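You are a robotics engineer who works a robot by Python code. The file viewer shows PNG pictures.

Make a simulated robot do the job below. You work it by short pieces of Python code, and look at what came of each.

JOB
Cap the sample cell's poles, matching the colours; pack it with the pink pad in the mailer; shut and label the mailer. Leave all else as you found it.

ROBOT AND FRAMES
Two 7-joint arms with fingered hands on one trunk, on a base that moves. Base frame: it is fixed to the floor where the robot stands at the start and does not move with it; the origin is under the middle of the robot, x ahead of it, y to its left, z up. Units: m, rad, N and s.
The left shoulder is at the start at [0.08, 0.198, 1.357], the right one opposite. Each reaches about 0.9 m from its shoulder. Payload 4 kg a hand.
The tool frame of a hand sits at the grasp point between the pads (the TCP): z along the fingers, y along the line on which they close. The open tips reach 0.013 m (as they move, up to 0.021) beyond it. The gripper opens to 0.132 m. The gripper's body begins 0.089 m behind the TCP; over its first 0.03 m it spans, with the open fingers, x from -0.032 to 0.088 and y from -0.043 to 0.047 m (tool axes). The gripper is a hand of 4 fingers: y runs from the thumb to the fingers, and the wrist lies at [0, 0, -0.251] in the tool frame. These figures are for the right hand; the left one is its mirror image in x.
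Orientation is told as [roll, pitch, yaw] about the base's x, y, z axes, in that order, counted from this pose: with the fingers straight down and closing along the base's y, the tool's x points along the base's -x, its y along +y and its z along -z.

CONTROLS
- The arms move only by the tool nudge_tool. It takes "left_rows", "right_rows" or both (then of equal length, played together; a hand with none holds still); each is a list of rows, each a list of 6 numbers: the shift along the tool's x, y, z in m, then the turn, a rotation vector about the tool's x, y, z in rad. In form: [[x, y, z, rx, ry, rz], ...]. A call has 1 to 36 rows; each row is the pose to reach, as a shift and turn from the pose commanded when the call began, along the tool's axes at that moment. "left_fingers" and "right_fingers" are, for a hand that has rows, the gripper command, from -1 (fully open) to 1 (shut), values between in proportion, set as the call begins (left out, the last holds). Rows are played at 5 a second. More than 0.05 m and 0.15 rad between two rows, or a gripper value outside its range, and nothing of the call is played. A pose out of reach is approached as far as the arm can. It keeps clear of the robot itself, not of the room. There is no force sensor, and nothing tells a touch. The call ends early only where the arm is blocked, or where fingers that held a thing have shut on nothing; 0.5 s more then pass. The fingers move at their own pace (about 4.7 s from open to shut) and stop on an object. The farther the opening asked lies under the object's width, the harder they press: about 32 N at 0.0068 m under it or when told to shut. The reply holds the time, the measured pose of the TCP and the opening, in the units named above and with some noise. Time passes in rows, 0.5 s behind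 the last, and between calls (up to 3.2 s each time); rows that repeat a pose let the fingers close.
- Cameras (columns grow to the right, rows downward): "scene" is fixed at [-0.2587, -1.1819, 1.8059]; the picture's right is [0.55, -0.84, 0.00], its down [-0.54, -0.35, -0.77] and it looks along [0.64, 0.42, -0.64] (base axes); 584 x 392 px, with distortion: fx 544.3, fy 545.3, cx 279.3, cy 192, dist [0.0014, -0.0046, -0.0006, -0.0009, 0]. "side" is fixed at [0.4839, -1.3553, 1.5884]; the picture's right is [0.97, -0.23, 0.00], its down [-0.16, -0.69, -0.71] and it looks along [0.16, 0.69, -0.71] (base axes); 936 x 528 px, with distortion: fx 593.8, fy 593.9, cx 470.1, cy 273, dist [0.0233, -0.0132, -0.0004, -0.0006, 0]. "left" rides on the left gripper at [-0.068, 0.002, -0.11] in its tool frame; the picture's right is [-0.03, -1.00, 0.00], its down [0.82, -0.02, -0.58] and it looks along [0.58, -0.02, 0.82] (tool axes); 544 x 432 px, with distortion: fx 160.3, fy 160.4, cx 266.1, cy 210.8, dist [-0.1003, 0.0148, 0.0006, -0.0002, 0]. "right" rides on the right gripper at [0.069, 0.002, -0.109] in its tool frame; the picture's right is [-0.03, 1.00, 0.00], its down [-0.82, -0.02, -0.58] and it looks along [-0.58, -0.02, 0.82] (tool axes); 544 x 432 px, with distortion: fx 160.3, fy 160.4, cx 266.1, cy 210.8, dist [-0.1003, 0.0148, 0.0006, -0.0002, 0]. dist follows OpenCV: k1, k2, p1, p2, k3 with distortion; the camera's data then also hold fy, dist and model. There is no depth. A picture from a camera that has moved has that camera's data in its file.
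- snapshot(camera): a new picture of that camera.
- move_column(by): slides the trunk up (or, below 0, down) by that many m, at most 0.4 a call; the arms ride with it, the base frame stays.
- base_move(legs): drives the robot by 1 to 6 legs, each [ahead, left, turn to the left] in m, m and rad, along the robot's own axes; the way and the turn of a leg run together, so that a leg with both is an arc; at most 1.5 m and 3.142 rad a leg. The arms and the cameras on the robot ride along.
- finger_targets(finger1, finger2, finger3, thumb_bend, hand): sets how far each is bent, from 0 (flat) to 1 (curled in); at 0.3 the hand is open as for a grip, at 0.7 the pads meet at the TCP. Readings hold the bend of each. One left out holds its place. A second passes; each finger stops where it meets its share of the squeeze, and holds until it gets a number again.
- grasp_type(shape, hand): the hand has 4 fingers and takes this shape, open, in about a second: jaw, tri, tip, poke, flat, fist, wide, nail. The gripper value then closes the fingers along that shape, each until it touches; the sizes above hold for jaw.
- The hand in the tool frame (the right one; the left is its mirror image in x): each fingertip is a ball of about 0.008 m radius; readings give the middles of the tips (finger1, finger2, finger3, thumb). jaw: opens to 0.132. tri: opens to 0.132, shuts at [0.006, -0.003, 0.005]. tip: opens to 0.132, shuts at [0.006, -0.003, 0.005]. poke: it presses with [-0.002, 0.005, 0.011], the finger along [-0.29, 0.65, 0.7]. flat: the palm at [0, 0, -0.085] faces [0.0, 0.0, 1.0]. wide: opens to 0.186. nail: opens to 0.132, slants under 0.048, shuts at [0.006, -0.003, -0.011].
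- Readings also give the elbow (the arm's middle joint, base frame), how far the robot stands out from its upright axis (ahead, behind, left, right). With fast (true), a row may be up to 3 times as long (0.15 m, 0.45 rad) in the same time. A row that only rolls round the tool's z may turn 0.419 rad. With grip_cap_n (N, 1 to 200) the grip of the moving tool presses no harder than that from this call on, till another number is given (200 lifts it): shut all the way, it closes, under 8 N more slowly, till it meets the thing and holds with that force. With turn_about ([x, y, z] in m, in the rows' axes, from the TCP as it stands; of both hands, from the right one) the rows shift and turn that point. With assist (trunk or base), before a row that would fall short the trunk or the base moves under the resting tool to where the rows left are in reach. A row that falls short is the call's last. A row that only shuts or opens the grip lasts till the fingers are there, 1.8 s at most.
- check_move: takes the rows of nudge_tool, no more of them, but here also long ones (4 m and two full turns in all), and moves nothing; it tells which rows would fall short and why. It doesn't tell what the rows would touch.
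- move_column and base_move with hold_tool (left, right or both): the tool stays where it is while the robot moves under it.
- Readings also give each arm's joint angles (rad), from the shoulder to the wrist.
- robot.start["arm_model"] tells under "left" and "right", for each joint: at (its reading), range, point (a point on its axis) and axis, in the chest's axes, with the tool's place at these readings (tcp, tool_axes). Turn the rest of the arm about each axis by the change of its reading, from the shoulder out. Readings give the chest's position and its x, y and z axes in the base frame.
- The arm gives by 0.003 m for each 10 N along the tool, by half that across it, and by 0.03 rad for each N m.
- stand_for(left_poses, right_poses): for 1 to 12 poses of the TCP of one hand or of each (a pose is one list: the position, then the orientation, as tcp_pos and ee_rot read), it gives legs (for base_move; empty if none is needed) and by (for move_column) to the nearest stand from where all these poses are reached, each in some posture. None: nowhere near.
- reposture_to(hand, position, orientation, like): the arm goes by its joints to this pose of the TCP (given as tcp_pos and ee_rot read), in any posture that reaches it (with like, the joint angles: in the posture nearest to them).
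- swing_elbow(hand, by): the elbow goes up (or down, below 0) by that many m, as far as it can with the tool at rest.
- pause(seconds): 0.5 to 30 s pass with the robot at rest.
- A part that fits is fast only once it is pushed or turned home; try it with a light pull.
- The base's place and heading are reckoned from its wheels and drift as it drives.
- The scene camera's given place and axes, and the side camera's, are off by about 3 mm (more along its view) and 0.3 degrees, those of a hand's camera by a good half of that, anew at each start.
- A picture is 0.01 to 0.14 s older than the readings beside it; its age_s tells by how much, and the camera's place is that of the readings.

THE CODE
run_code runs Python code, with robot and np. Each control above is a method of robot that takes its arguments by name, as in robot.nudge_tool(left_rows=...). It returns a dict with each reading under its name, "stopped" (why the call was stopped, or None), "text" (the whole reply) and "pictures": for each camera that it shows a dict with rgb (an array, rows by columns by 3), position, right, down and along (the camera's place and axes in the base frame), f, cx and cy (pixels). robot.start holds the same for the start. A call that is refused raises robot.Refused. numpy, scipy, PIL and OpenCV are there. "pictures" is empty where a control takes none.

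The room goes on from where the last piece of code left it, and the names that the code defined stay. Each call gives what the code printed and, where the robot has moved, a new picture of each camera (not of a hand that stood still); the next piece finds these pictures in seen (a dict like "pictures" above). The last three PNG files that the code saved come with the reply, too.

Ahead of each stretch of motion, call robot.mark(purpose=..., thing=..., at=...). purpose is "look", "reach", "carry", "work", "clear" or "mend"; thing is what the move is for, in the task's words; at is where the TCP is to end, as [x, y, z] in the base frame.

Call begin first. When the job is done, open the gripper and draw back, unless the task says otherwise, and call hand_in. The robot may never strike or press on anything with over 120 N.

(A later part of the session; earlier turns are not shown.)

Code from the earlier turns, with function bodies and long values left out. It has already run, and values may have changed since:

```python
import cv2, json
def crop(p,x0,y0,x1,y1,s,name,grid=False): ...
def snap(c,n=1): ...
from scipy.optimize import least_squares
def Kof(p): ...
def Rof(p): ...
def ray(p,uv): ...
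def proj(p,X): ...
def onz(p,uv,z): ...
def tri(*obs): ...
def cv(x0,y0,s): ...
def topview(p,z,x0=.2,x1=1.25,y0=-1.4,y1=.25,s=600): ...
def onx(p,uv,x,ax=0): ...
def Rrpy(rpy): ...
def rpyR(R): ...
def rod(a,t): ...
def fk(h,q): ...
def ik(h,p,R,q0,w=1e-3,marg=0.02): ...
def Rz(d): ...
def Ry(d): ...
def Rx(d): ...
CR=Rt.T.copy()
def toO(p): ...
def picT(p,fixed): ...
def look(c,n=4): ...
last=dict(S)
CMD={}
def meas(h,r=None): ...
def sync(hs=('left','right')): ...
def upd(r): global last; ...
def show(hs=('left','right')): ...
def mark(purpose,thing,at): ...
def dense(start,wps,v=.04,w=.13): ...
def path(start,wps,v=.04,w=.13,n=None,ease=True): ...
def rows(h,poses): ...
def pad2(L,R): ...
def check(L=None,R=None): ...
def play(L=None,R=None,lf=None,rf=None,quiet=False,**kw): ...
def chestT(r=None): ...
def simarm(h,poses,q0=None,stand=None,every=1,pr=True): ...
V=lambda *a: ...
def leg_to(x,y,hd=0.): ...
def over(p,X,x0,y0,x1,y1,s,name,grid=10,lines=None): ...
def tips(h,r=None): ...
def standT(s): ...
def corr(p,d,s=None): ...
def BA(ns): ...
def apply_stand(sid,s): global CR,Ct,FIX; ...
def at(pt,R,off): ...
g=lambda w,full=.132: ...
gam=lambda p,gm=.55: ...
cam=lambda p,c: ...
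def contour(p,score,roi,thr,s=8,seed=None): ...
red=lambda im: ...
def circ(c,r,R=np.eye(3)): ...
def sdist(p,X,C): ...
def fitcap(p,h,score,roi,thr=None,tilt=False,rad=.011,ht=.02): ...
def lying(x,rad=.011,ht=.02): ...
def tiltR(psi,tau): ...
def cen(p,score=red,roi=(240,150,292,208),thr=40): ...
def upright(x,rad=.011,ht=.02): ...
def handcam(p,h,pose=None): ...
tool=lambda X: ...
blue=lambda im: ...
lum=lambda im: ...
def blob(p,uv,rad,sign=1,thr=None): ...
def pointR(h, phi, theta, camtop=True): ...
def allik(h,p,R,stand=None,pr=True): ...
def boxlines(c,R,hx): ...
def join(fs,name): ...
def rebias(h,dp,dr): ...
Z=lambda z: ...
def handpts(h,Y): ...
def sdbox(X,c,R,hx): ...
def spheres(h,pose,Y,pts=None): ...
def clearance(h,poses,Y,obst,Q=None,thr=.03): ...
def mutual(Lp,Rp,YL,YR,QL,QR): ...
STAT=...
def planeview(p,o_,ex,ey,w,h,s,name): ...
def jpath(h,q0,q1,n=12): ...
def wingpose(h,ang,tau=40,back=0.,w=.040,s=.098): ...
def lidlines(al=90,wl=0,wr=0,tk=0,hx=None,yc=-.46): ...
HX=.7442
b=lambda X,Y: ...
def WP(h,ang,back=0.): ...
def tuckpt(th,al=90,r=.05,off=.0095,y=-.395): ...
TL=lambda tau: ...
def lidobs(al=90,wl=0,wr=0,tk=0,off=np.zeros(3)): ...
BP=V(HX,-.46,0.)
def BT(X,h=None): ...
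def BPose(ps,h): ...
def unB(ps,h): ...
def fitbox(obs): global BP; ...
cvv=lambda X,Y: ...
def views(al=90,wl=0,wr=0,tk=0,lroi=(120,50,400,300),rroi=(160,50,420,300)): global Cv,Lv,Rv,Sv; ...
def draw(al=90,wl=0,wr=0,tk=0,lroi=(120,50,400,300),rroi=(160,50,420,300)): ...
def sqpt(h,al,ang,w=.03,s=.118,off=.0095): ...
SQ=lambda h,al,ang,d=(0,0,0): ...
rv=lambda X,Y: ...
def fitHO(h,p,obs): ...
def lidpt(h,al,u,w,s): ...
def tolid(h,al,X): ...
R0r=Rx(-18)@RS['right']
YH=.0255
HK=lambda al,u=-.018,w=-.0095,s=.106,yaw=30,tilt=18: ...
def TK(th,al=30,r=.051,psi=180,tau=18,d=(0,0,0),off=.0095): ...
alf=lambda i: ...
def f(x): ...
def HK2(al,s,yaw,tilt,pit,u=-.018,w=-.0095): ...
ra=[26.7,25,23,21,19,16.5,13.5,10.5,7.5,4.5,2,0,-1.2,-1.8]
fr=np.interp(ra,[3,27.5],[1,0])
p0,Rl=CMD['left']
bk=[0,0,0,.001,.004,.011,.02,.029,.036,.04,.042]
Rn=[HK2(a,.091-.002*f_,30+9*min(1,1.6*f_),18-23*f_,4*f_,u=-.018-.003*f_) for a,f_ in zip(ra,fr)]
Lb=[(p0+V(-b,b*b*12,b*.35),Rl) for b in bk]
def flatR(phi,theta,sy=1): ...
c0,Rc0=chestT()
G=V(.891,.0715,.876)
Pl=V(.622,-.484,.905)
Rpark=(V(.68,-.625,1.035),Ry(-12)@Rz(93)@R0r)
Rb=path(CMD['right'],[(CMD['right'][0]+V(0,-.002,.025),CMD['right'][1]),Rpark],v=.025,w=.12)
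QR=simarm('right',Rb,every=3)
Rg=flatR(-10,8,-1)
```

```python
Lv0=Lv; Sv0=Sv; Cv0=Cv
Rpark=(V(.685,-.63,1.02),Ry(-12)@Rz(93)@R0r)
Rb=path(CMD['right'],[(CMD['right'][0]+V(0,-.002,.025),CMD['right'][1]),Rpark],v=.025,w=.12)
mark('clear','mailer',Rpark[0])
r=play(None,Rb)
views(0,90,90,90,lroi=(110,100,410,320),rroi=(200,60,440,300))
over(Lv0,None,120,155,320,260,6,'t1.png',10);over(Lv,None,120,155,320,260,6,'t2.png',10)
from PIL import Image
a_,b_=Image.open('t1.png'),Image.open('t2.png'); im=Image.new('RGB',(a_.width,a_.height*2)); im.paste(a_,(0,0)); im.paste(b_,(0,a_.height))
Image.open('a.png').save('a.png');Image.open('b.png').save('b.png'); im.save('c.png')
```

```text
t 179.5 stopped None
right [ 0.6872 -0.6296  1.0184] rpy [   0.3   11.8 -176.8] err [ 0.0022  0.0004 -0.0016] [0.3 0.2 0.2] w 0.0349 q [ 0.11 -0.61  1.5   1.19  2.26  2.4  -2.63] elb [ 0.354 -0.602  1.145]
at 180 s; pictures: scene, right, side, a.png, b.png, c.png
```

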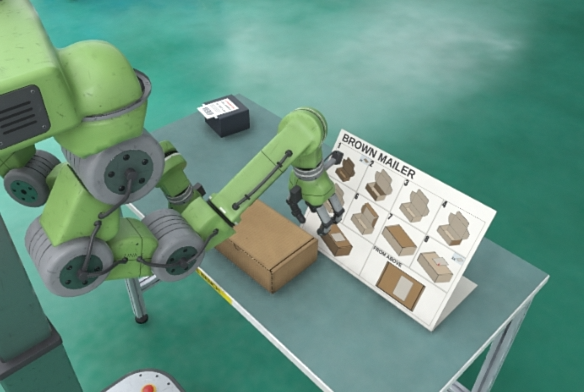

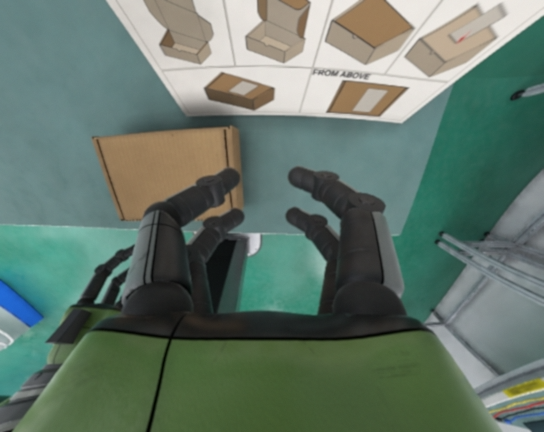

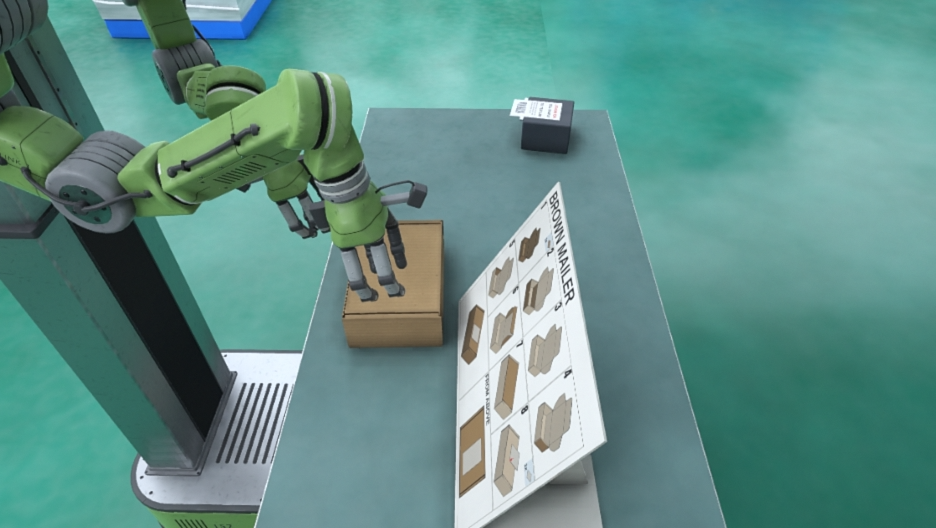

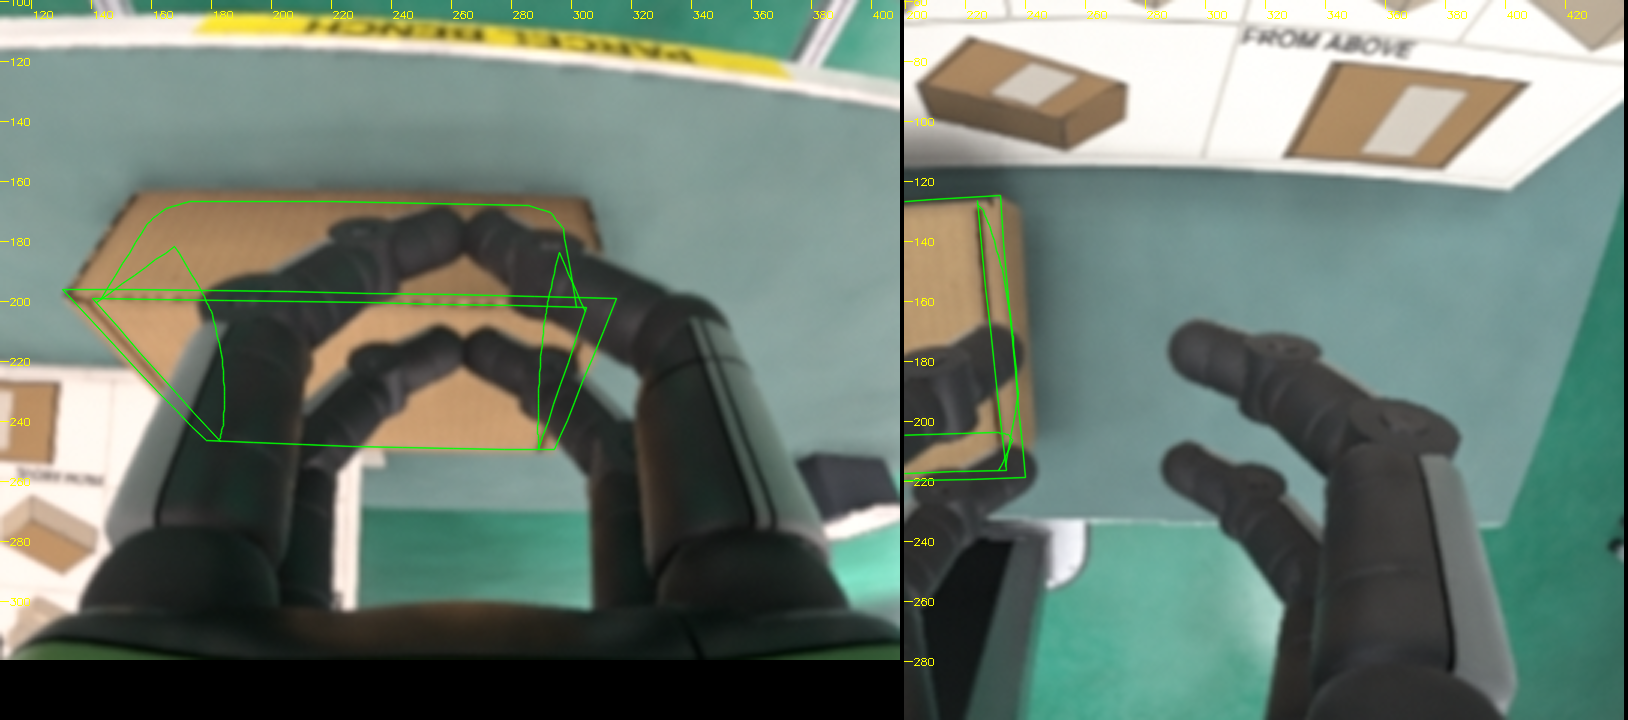

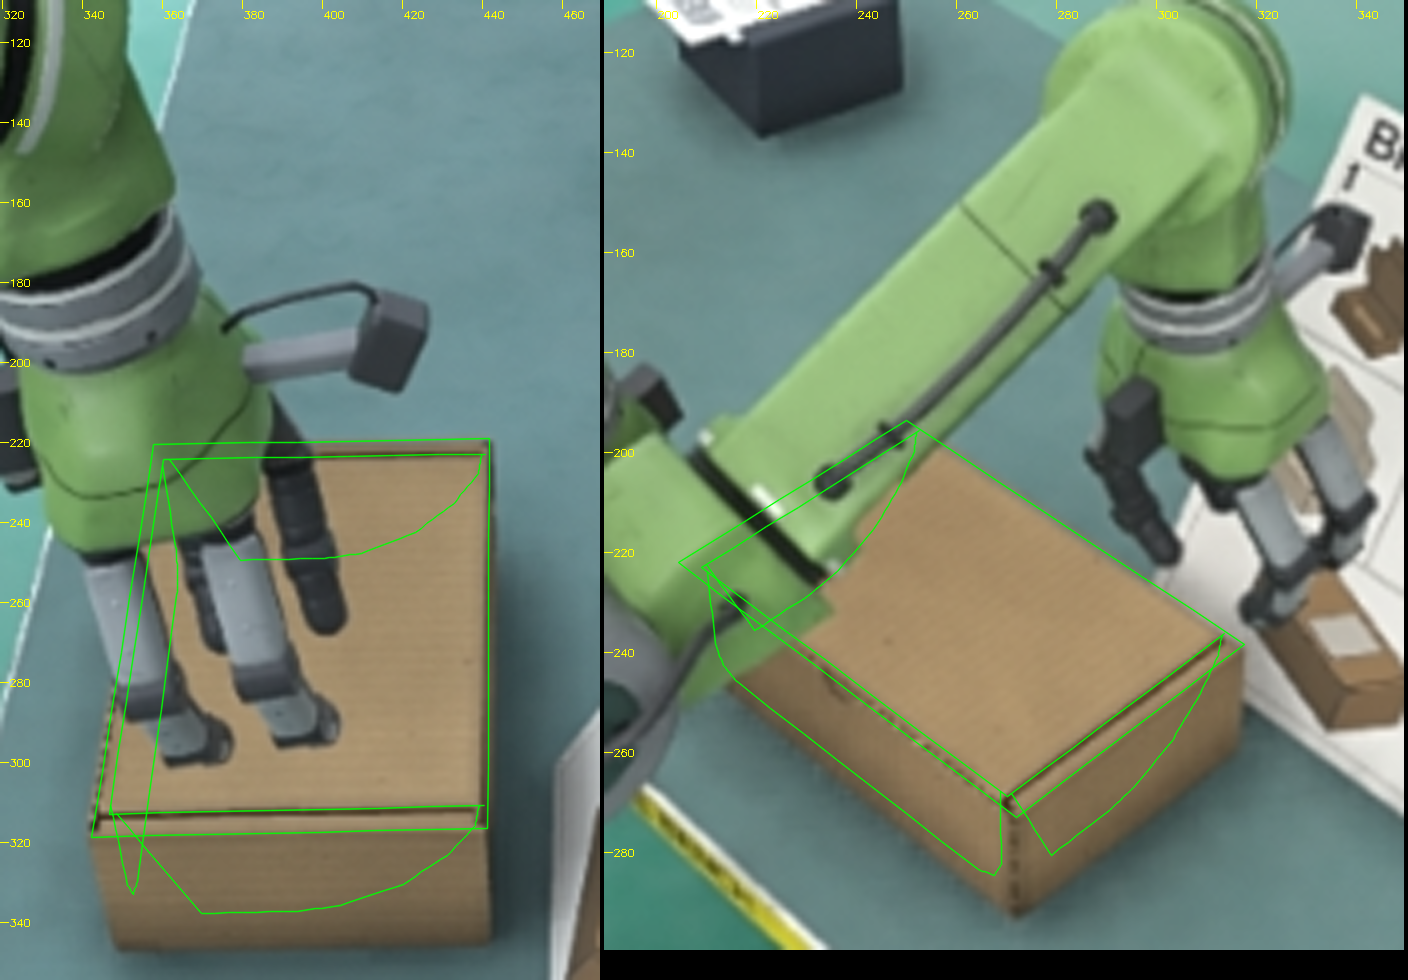

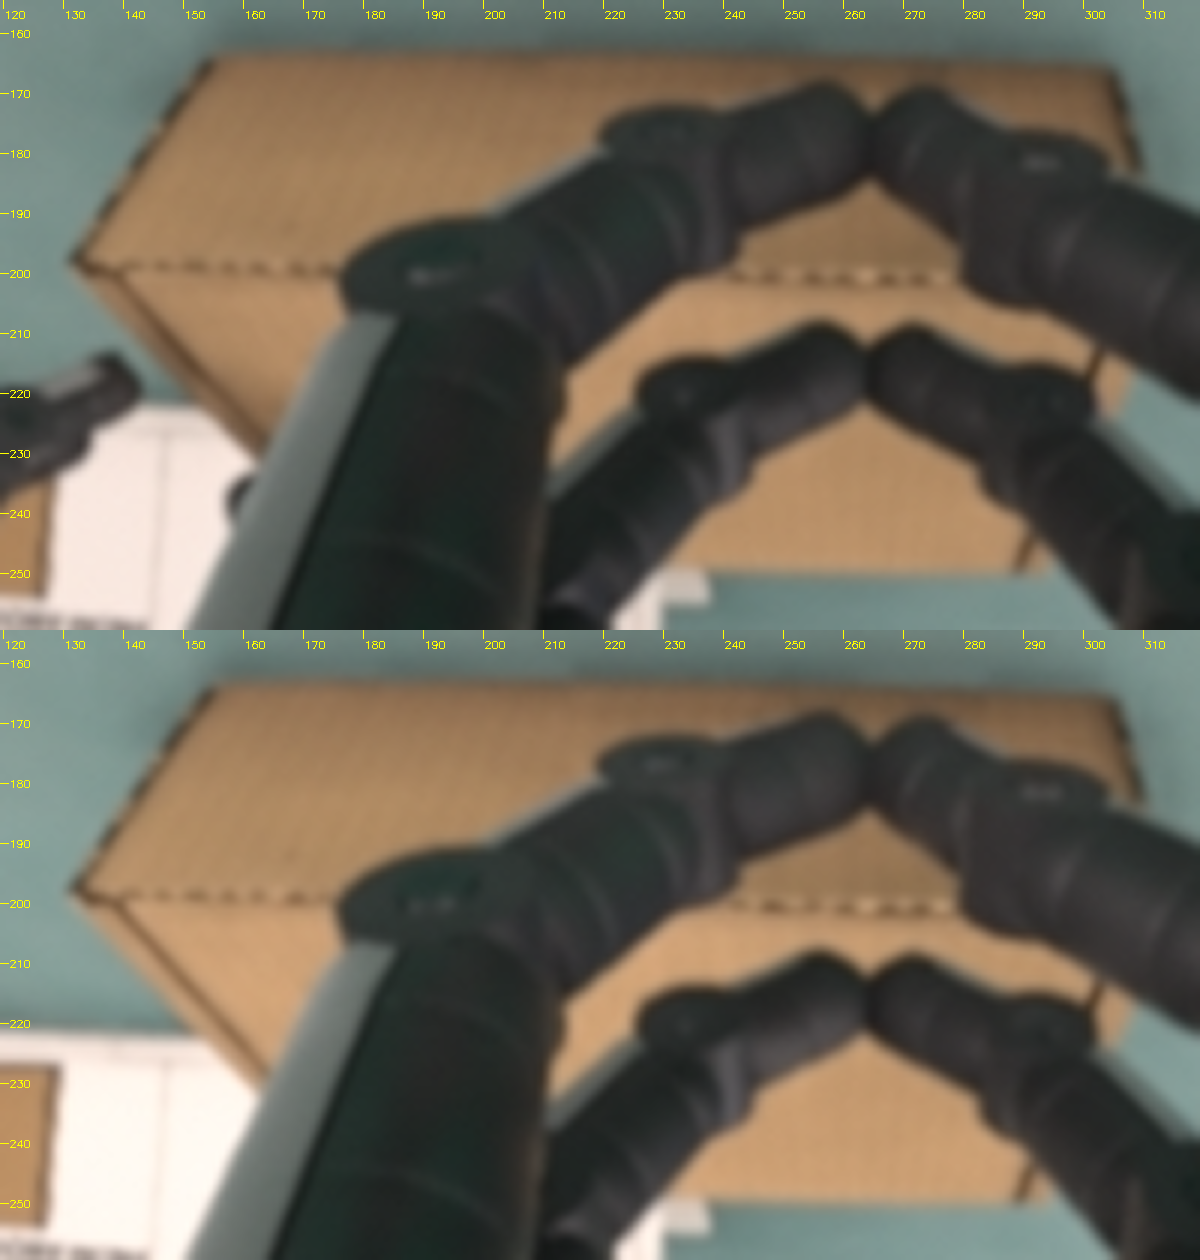

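```python
over(Rv,None,318,70,418,125,10,'t1.png',10);over(Cv,None,368,255,433,320,9,'t2.png',10);join(['t1.png','t2.png'],'a.png')
over(Sv,None,500,88,585,160,10,'t1.png',10);over(Cv,None,188,85,258,142,12,'t2.png',10);join(['t1.png','t2.png'],'b.png')
c0,Rc0=chestT(); print(c0)
DZ=.085
pre=G-.06*Rg[:,2]+V(0,0,DZ)
qs=allik('left',pre,Rg); q1=[q for q in qs if q[4]>0][0]
q0=np.array(last['left_joint angles'])
Lp=jpath('left',q0,q1,16)
QL=[(q0*(1-t)+q1*t,0,fk('left',q0*(1-t)+q1*t)[2]@Rc0.T+c0) for t in np.linspace(0,1,17)[1:]]
for p in Lp: print(p[0].round(3),p[1][:,2].round(2))
BOXO={'box':(BT(V(HX-.0765,-.46,.8385)),Rz(BP[2]),V(.078,.12,.038))}
clearance('left',Lp,.0063,{**STAT,**BOXO},QL,.2)
QR=simarm('right',[CMD['right']],pr=False); mutual(Lp,[CMD['right']],.0063,YH,QL,QR)
```

```text
[ 0.2169 -0.3965  1.3614]
   [ 0.83  0.12  0.4   0.97 -2.    1.18 -1.91] elb [ 0.39 -0.1   1.07]
   [ 0.83  0.12  0.4   0.97  1.78 -1.18  1.88] elb [ 0.39 -0.1   1.07]
[ 0.608 -0.383  0.926] [ 0.47  0.08 -0.88]
[ 0.672 -0.35   0.938] [ 0.6   0.15 -0.78]
[ 0.727 -0.313  0.955] [ 0.71  0.22 -0.67]
[ 0.774 -0.274  0.975] [ 0.79  0.28 -0.54]
[ 0.814 -0.235  0.996] [ 0.85  0.32 -0.41]
[ 0.846 -0.198  1.017] [ 0.89  0.35 -0.29]
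[ 0.871 -0.162  1.036] [ 0.92  0.35 -0.17]
[ 0.89  -0.129  1.051] [ 0.94  0.33 -0.07]
[ 0.904 -0.098  1.061] [0.95 0.3  0.01]
[ 0.912 -0.069  1.065] [0.97 0.24 0.06]
[ 0.915 -0.042  1.063] [0.98 0.18 0.09]
[ 0.912 -0.016  1.055] [0.99 0.11 0.09]
[0.903 0.01  1.04 ] [1.   0.04 0.06]
[0.887 0.035 1.02 ] [ 1.   -0.03  0.01]
[0.864 0.059 0.996] [ 0.99 -0.1  -0.06]
[0.832 0.082 0.969] [ 0.98 -0.17 -0.14]
left {'table': (0.1037, 0, 'tip'), 'card': (0.1731, 2, 'mid'), 'printer': (0.1096, 15, 'tip'), 'box': (0.0282, 0, 'tip')}
mutual (0.106, 0, 'wrist', 'forearm')
at 180 s; pictures: a.png, b.png
```

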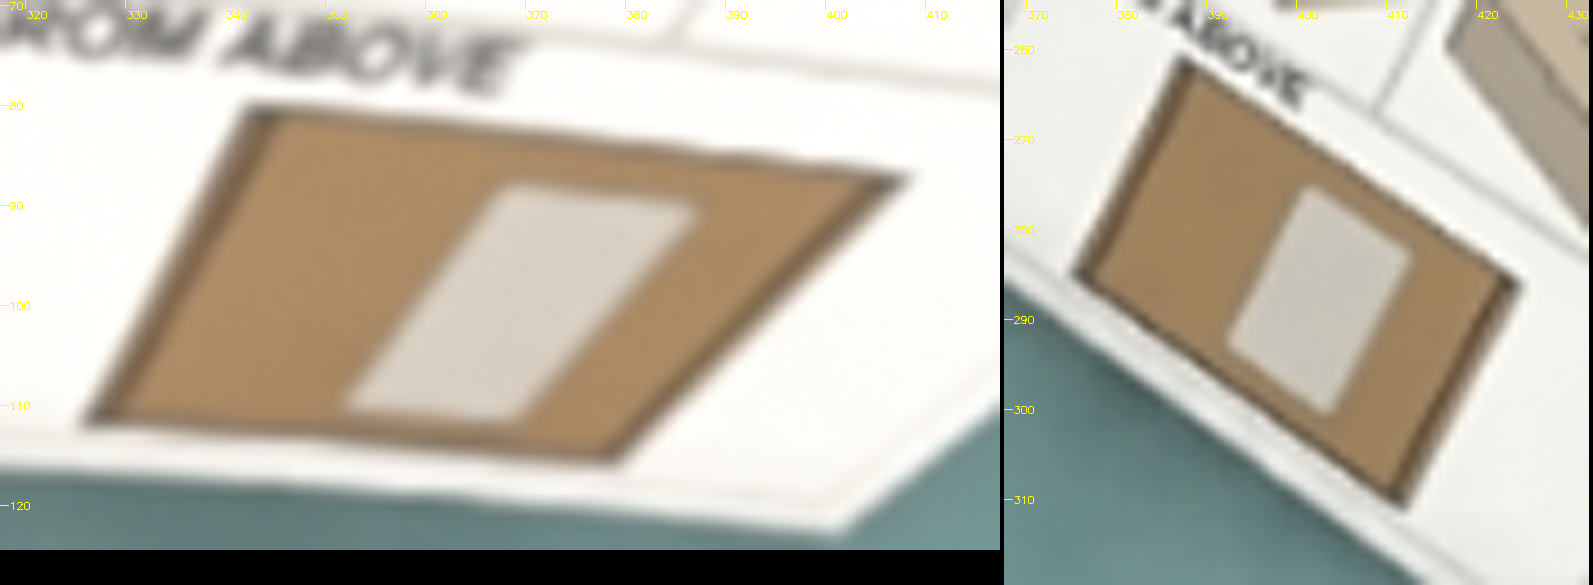

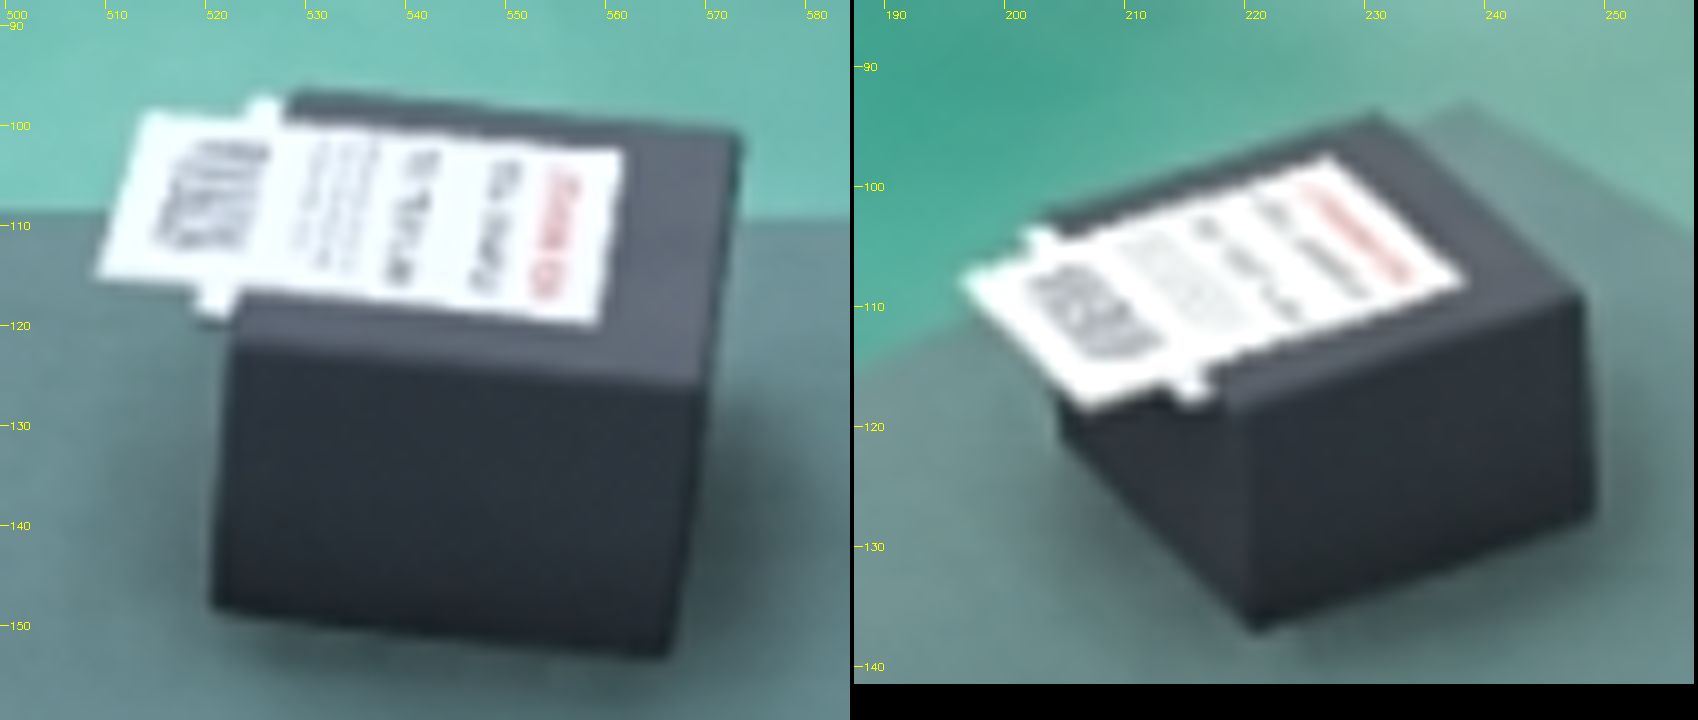

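```python
src=np.float32([(387.2,260.3),(425.2,286.3),(412.0,311.5),(374.8,284.8)]); dst=np.float32([(-.12,.078),(.12,.078),(.12,-.078),(-.12,-.078)])
H_=cv2.getPerspectiveTransform(src,dst); lab=cv2.perspectiveTransform(np.float32([[(401.2,274.6),(413.0,282.9),(403.6,301.2),(391.9,292.8)]]),H_)[0]; print(lab.round(4),lab.mean(0).round(4))
w0=(Lp[2][0]+V(-.02,.01,.03),Lp[2][1])
Lb=path(CMD['left'],[(Lp[0][0]+V(-.02,0,.02),Lp[0][1]),w0],v=.04,w=.13)
clearance('left',Lb,.02,{**STAT,**BOXO},simarm('left',Lb,pr=False),.2)
mark('reach','label',G)
r=play(Lb,None,lf=g(.03,.186))
c0,Rc0=chestT(); DZ=c0[2]-1.275; pre=G-.06*Rg[:,2]+V(0,0,DZ)
try:
    r=upd(robot.reposture_to(hand='left',position=[float(x) for x in toO(pre)],orientation=[float(x) for x in rpyR(CR.T@Rg)],like=[float(x) for x in q1]))
    CMD['left']=(pre,Rg); show(); print(chestT()[0])
    if not r['stopped'] and np.linalg.norm(meas('left')[0]-pre)<.01:
        r=upd(robot.move_column(by=-float(DZ)))
        for h in CMD: CMD[h]=(CMD[h][0]-V(0,0,DZ),CMD[h][1])
        show(); print(chestT()[0])
except robot.Refused as e: print('refused',e)
LAB=np.array([(.8876,.1108,.876),(.8737,.0359,.876),(.9876,.0154,.876),(1.0008,.0904,.876),(.8876,.1108,.876)])
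Lv=handcam(look('left',3),'left',CMD['left']);Sv=cam(look('side',3),'side');Cv=cam(look('scene',3),'scene')
over(Lv,None,180,70,380,260,5,'a.png',10,lines=[LAB])
over(Sv,tips('left'),450,75,585,160,7,'t1.png',10);over(Cv,tips('left'),150,85,258,150,7,'t2.png',10);join(['t1.png','t2.png'],'b.png')
```

```text
[[-0.0181  0.0562]
 [ 0.0567  0.0554]
 [ 0.0571 -0.0584]
 [-0.0178 -0.0582]] [ 0.0195 -0.0013]
left {'table': (0.1073, 0, 'tip'), 'card': (0.1941, 7, 'tip'), 'box': (0.047, 0, 'tip')}
t 181.7 stopped None
left [ 0.7069 -0.3017  0.9844] rpy [-16.2  45.9 175. ] err [-0.0003  0.0011 -0.0002] [ 0.  -0.  -0.1] w 0.029 q [-0.6  -0.59  0.84  1.71  2.01  1.67  1.62] elb [ 0.28  -0.189  1.068]
t 186.2 stopped None
left [0.8318 0.0809 0.972 ] rpy [-82.    0.1  80. ] err [-0.0006 -0.0009  0.0012] [-0.1 -0.   0. ] w 0.029 q [ 0.84  0.09  0.46  0.93  1.79 -1.18  1.87] elb [ 0.386 -0.098  1.074]
right [ 0.6859 -0.6287  1.0184] rpy [   0.4   11.7 -176.8] err [ 0.0009  0.0013 -0.0016] [0.2 0.2 0.2] w 0.0349 q [ 0.11 -0.61  1.5   1.2   2.26  2.4  -2.63] elb [ 0.353 -0.6    1.147]
[ 0.2176 -0.3966  1.364 ]
t 187.7 stopped None
left [0.8329 0.0816 0.8856] rpy [-82.    0.1  80. ] err [ 0.0004 -0.0002  0.0012] [-0.1 -0.   0. ] w 0.029 q [ 0.83  0.12  0.41  0.96  1.78 -1.18  1.88] elb [ 0.385 -0.1    0.983]
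right [ 0.6864 -0.6291  0.9325] rpy [   0.4   11.7 -176.8] err [ 0.0014  0.0009 -0.0011] [0.2 0.2 0.2] w 0.0349 q [ 0.11 -0.6   1.49  1.2   2.26  2.4  -2.63] elb [ 0.354 -0.6    1.061]
[ 0.2171 -0.3949  1.2768]
at 188 s; pictures: scene, right, left, side, a.png, b.png
```

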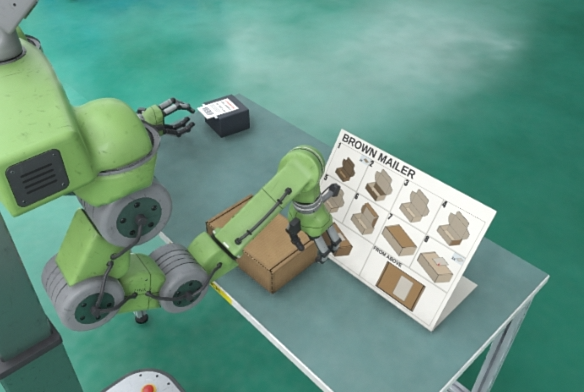

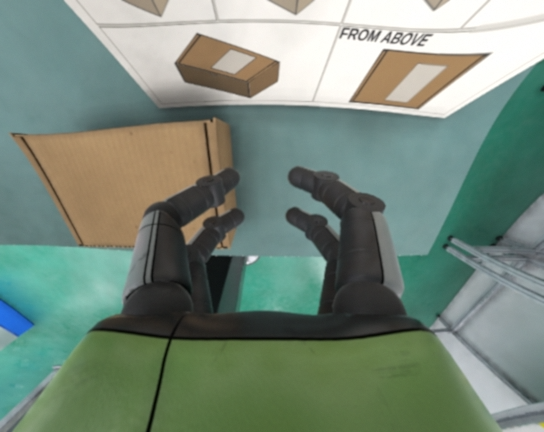

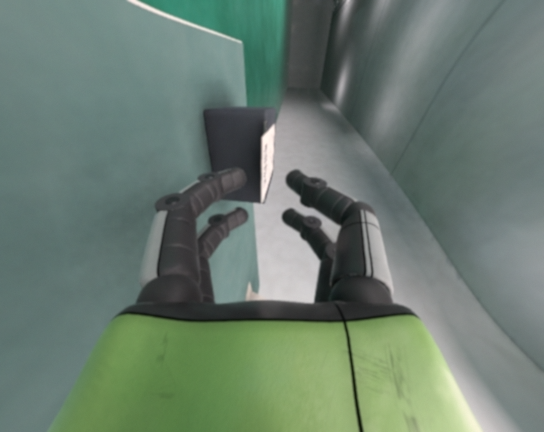

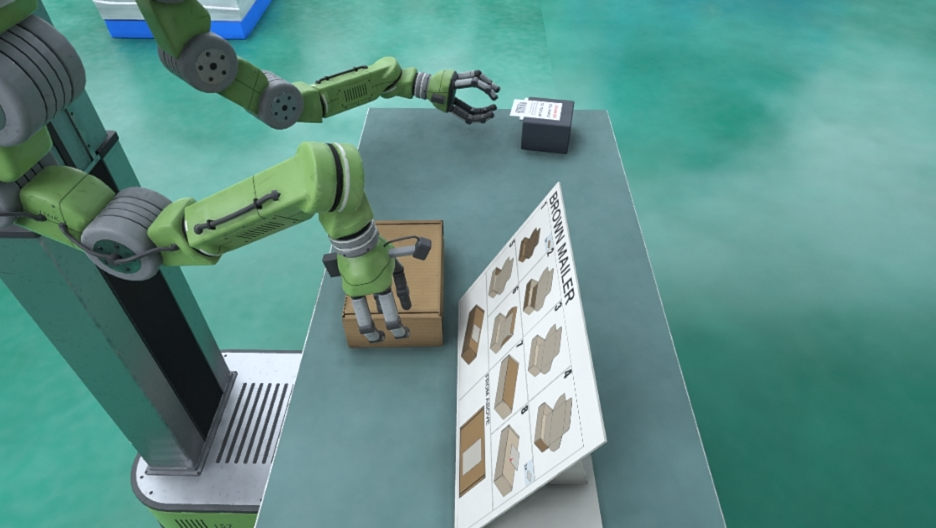

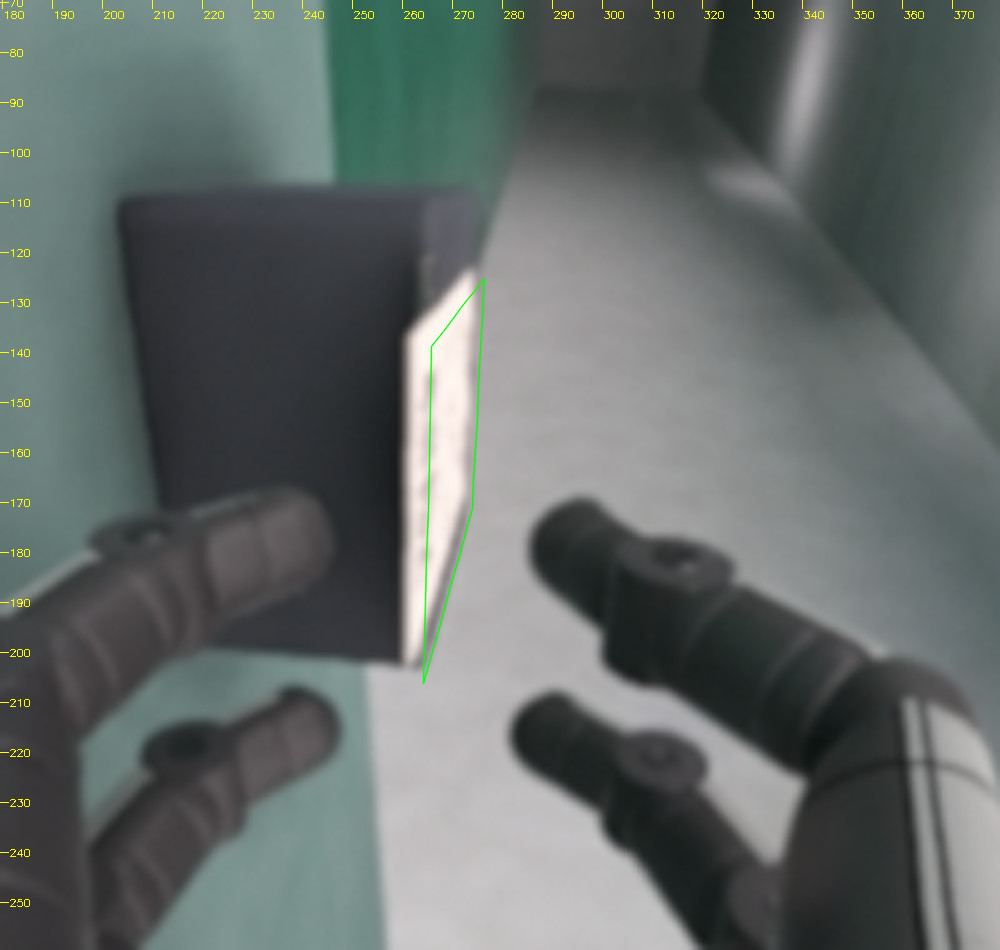

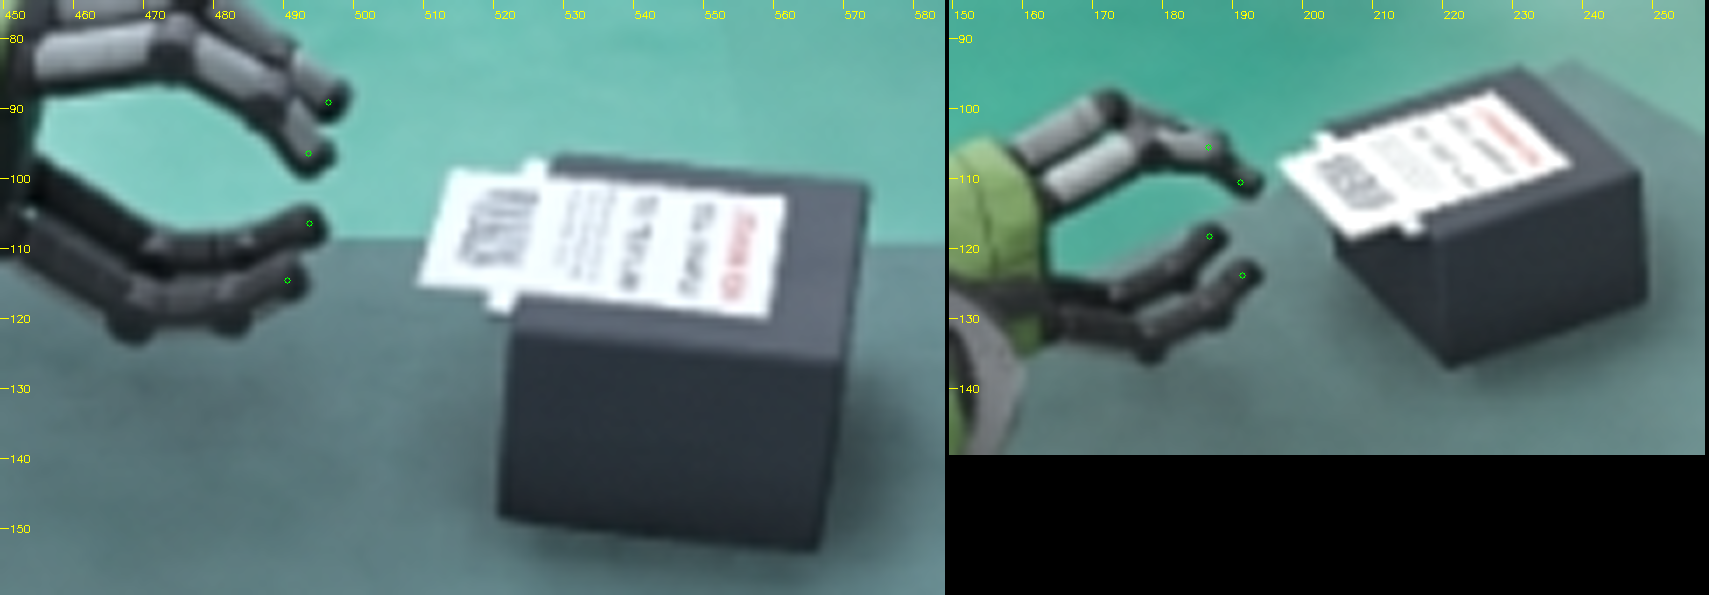

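```python
tp=tips('left'); print(tp); print(proj(Sv,tp).round(1),proj(Cv,tp).round(1))
oS=V(.5,-.1); oC=V(.4,.1)
ob={'FL':[(Lv,(260.7,136.3)),(Sv,V(513.9,98.5)-oS),(Cv,V(196.6,107.3)-oC)],
    'FR':[(Lv,(260.5,202.3)),(Sv,V(509.2,115.1)-oS),(Cv,V(206.5,118.7)-oC)],
    'BL':[(Lv,(274.1,122.7)),(Sv,V(561.7,102.6)-oS),(Cv,V(227.1,97.5)-oC)],
    'BR':[(Sv,V(559.1,119.8)-oS),(Cv,V(238.3,108.0)-oC)]}
def labc(x):
    R=Rz(x[3]); f_=x[:3]; return {'FL':f_+R@V(0,x[6]/2,0),'FR':f_+R@V(0,-x[6]/2,0),'BL':f_+R@V(x[5],x[6]/2,x[4]),'BR':f_+R@V(x[5],-x[6]/2,x[4])}
def f(x):
    c=labc(x); return np.concatenate([(proj(p,c[k])-np.array(uv))*(1 if p is Lv else .7) for k in ob for p,uv in ob[k]])
s=least_squares(f,V(.88,.073,.873,-10,0,.115,.076),x_scale=[.001,.001,.001,1,.001,.001,.001]); print(s.x.round(4),s.fun.round(1)); XL=s.x
for uv in((524.3,97.5),(519.0,118.5)): X=onz(Sv,V(*uv)-oS,XL[2]); print('bar',((X-XL[:3])@Rz(XL[3])).round(4))
for uv in((201.7,104.2),(213.8,118.2)): X=onz(Cv,V(*uv)-oC,XL[2]); print('bar',((X-XL[:3])@Rz(XL[3])).round(4))
Lg=dict(Lv); Lg['rgb']=(255*(Lv['rgb']/255.)**.6).astype(np.uint8); over(Lg,None,235,100,295,210,9,'a.png',10)
```

```text
[[0.8394 0.0987 0.8621]
 [0.8318 0.0619 0.8617]
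 [0.8372 0.0628 0.9078]
 [0.8441 0.0977 0.9075]]
[[493.7 106.4]
 [490.6 114.5]
 [493.5  96.3]
 [496.3  89. ]] [[186.7 118.2]
 [191.4 123.8]
 [191.1 110.5]
 [186.5 105.5]]
[ 0.8803  0.0772  0.8717 -9.512   0.0017  0.1152  0.0734] [ 0.4 -0.2 -0.1  0.9 -0.4  1.1  0.2  0.   0.2  0.2 -0.2  0.2  0.6 -0.2  0.1  0.8 -0.1  0.8  0.2 -0.  -0.4  0.2]
bar [0.0234 0.0523 0.    ]
bar [ 0.0234 -0.0459  0.    ]
bar [0.0289 0.0528 0.    ]
bar [ 0.0225 -0.0455  0.    ]
at 188 s; pictures: a.png
```

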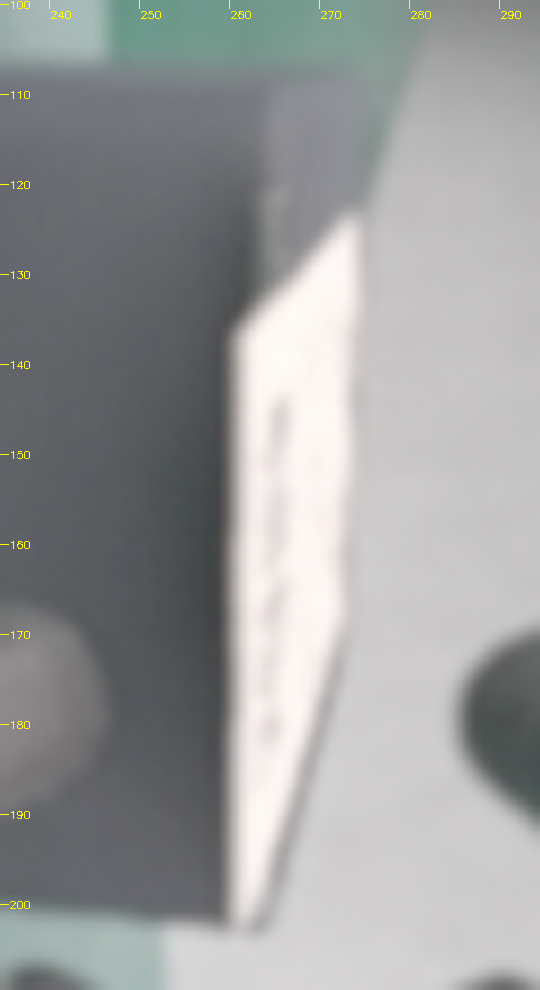

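```python
oT=V(0,0,.005)
Rg=flatR(-9.6,6,-1); Gp=XL[:3]+Rz(XL[3])@V(.0125,0,0); Gp[2]=.8724
tg=at(Gp,Rg,oT)
Lb=path(CMD['left'],[(tg[0]-Rz(-9.6)@V(.022,0,-.001),Rg),tg],v=.014,w=.1)
Q=simarm('left',Lb,every=10); clearance('left',Lb,.023,{'table':STAT['table']},Q,.2)
mark('reach','label',tg[0])
r=play(Lb,None,lf=g(.02,.186))
Lv1=handcam(look('left',2),'left',CMD['left']);Sv1=cam(look('side',2),'side')
if not r['stopped']:
    r=play([tg]*2,None,lf=1,grip_cap_n=12)
print(tips('left'))
Lv=handcam(look('left',3),'left',CMD['left']);Sv=cam(look('side',3),'side');Cv=cam(look('scene',3),'scene')
over(Lv1,None,200,100,330,260,5,'t1.png',10);over(Lv,None,200,100,330,260,5,'t2.png',10);join(['t1.png','t2.png'],'a.png')
over(Sv,None,470,75,585,160,7,'t1.png',10);over(Cv,None,160,85,258,150,7,'t2.png',10);join(['t1.png','t2.png'],'b.png')
```

```text
0 e0.000 [ 0.82  0.13  0.39  0.95  1.79 -1.16  1.86] elb [ 0.39 -0.1   0.98] wr [0.59 0.12 0.92]
6 e0.000 [ 0.74  0.32  0.26  0.78  1.88 -1.05  1.67] elb [ 0.43 -0.08  1.  ] wr [0.64 0.12 0.9 ]
left {'table': (0.0197, 6, 'prox')}
t 189.6 stopped None
left [0.8881 0.0758 0.8748] rpy [-83.8   0.3  80.4] err [ 0.0004 -0.0002  0.0019] [-0.3  0.2  0. ] w 0.0211 q [ 0.74  0.32  0.27  0.78  1.88 -1.05  1.68] elb [ 0.424 -0.079  0.999]
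t 191.1 stopped None
left [0.8881 0.075  0.8739] rpy [-83.9   0.2  80.4] err [ 0.0004 -0.001   0.001 ] [-0.1  0.1  0. ] w 0.0015 q [ 0.74  0.33  0.26  0.78  1.88 -1.05  1.68] elb [ 0.428 -0.08   1.   ]
[[0.8947 0.0919 0.8693]
 [0.8885 0.0562 0.87  ]
 [0.89   0.0569 0.8804]
 [0.8952 0.0913 0.8803]]
at 191 s; pictures: scene, left, side, a.png, b.png
```

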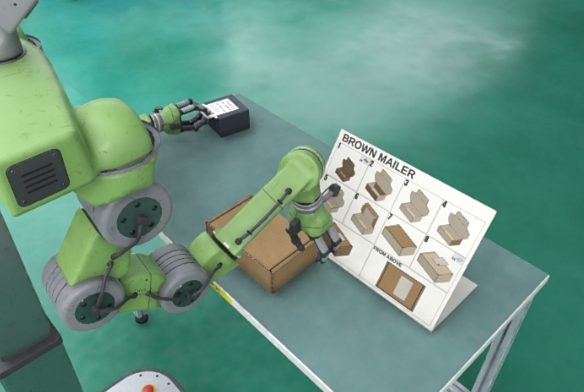

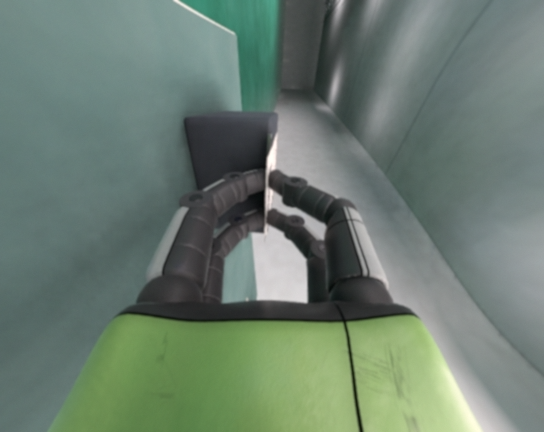

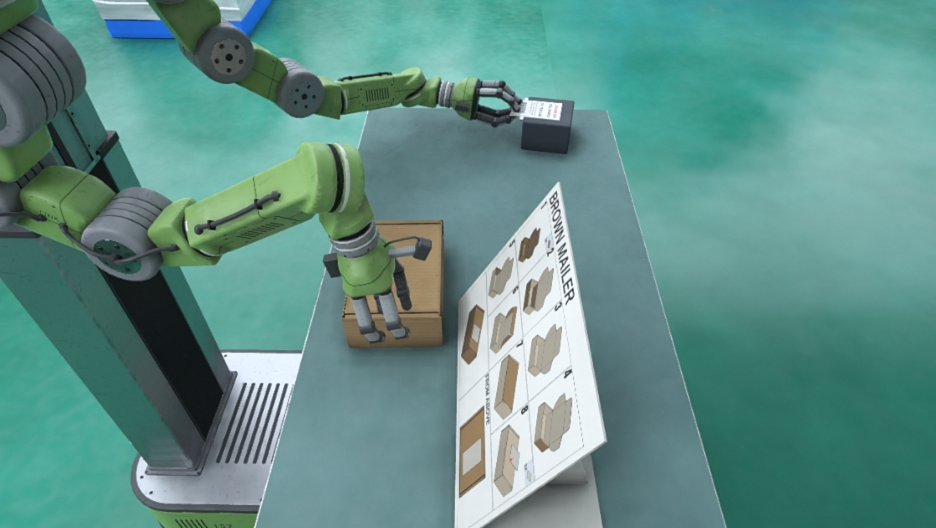

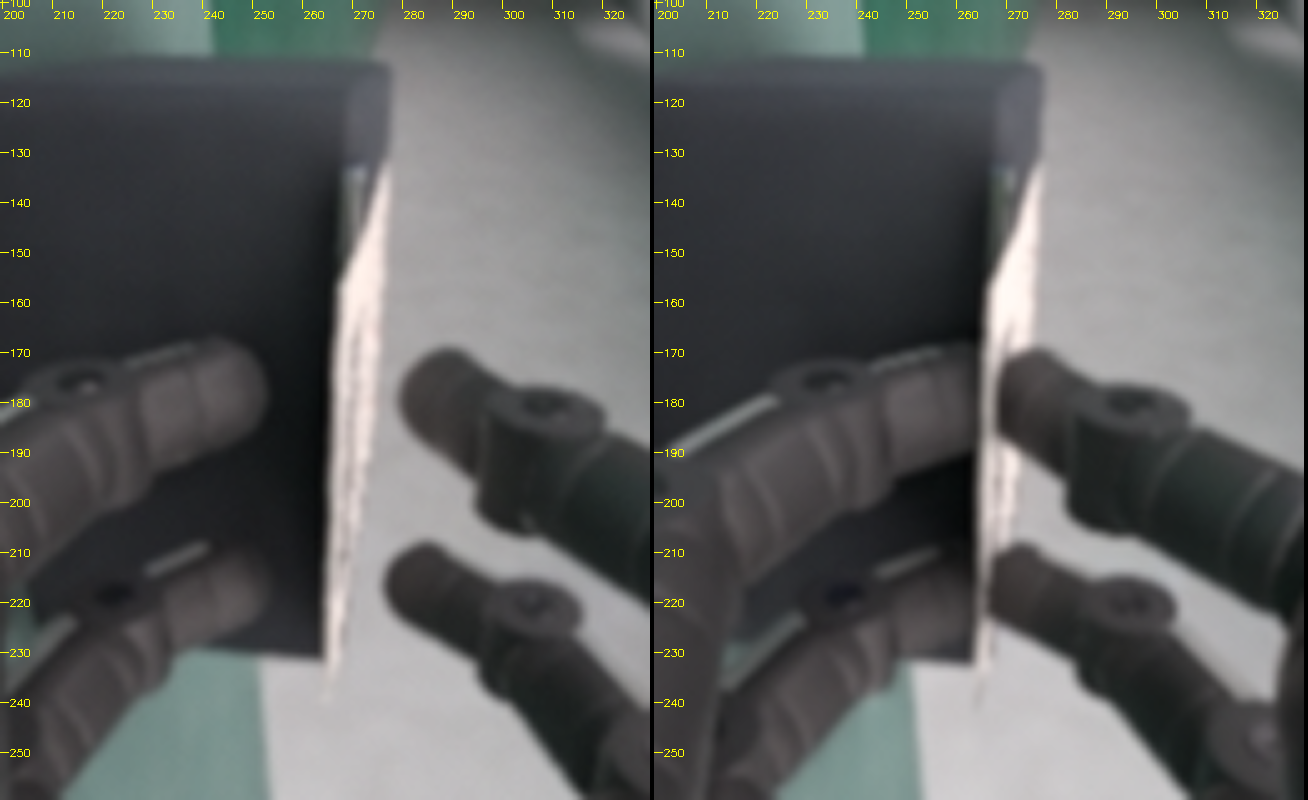

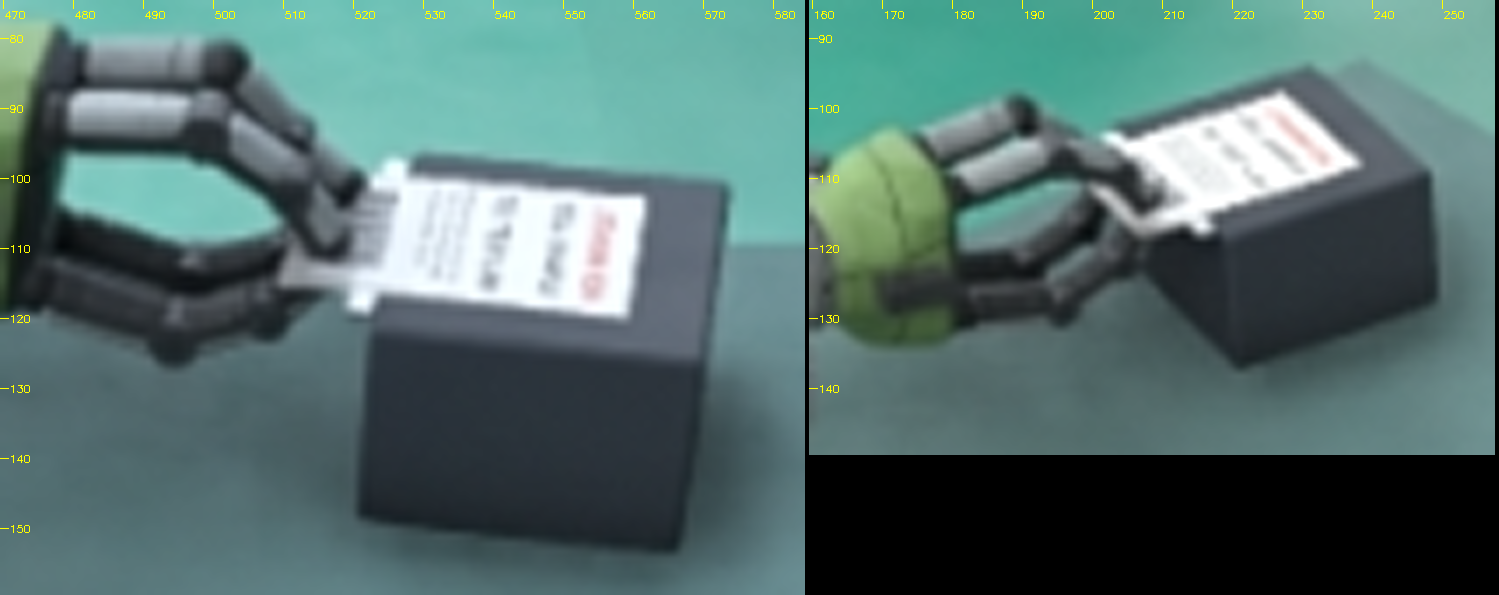

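```python
ex=Rz(-9.6)@V(1,0,0)
def peel(a,up=0,th=None): return at(Gp+ex*.1025*(1-np.cos(np.radians(a)))+V(0,0,.1025*np.sin(np.radians(a))+up),flatR(-9.6,th or 6+a*.5,-1),oT)
Lb=[peel(1.5),peel(4),peel(8),peel(12.5),peel(17),peel(21),peel(22,.008),peel(22,.017),peel(22,.023),peel(22,.025)]
mark('work','label',Lb[-1][0])
r=play(Lb,None)
def lviews():
    global Lv,Sv,Cv
    Lv=handcam(look('left',3),'left',CMD['left']);Sv=cam(look('side',3),'side');Cv=cam(look('scene',3),'scene')
lviews()
over(Lv,None,160,80,340,260,5,'a.png',10)
over(Sv,None,470,50,585,160,7,'t1.png',10);over(Cv,None,160,60,258,150,7,'t2.png',10);join(['t1.png','t2.png'],'b.png')
```

```text
t 194.0 stopped None
left [0.8955 0.0739 0.9383] rpy [-73.1   0.2  80.5] err [ 0.0002 -0.0008  0.001 ] [-0.2 -0.1  0.1] w 0.0015 q [ 0.71  0.17  0.59  0.92  1.43 -1.12  2.24] elb [ 0.424 -0.088  1.016]
at 194 s; pictures: scene, left, side, a.png, b.png
```

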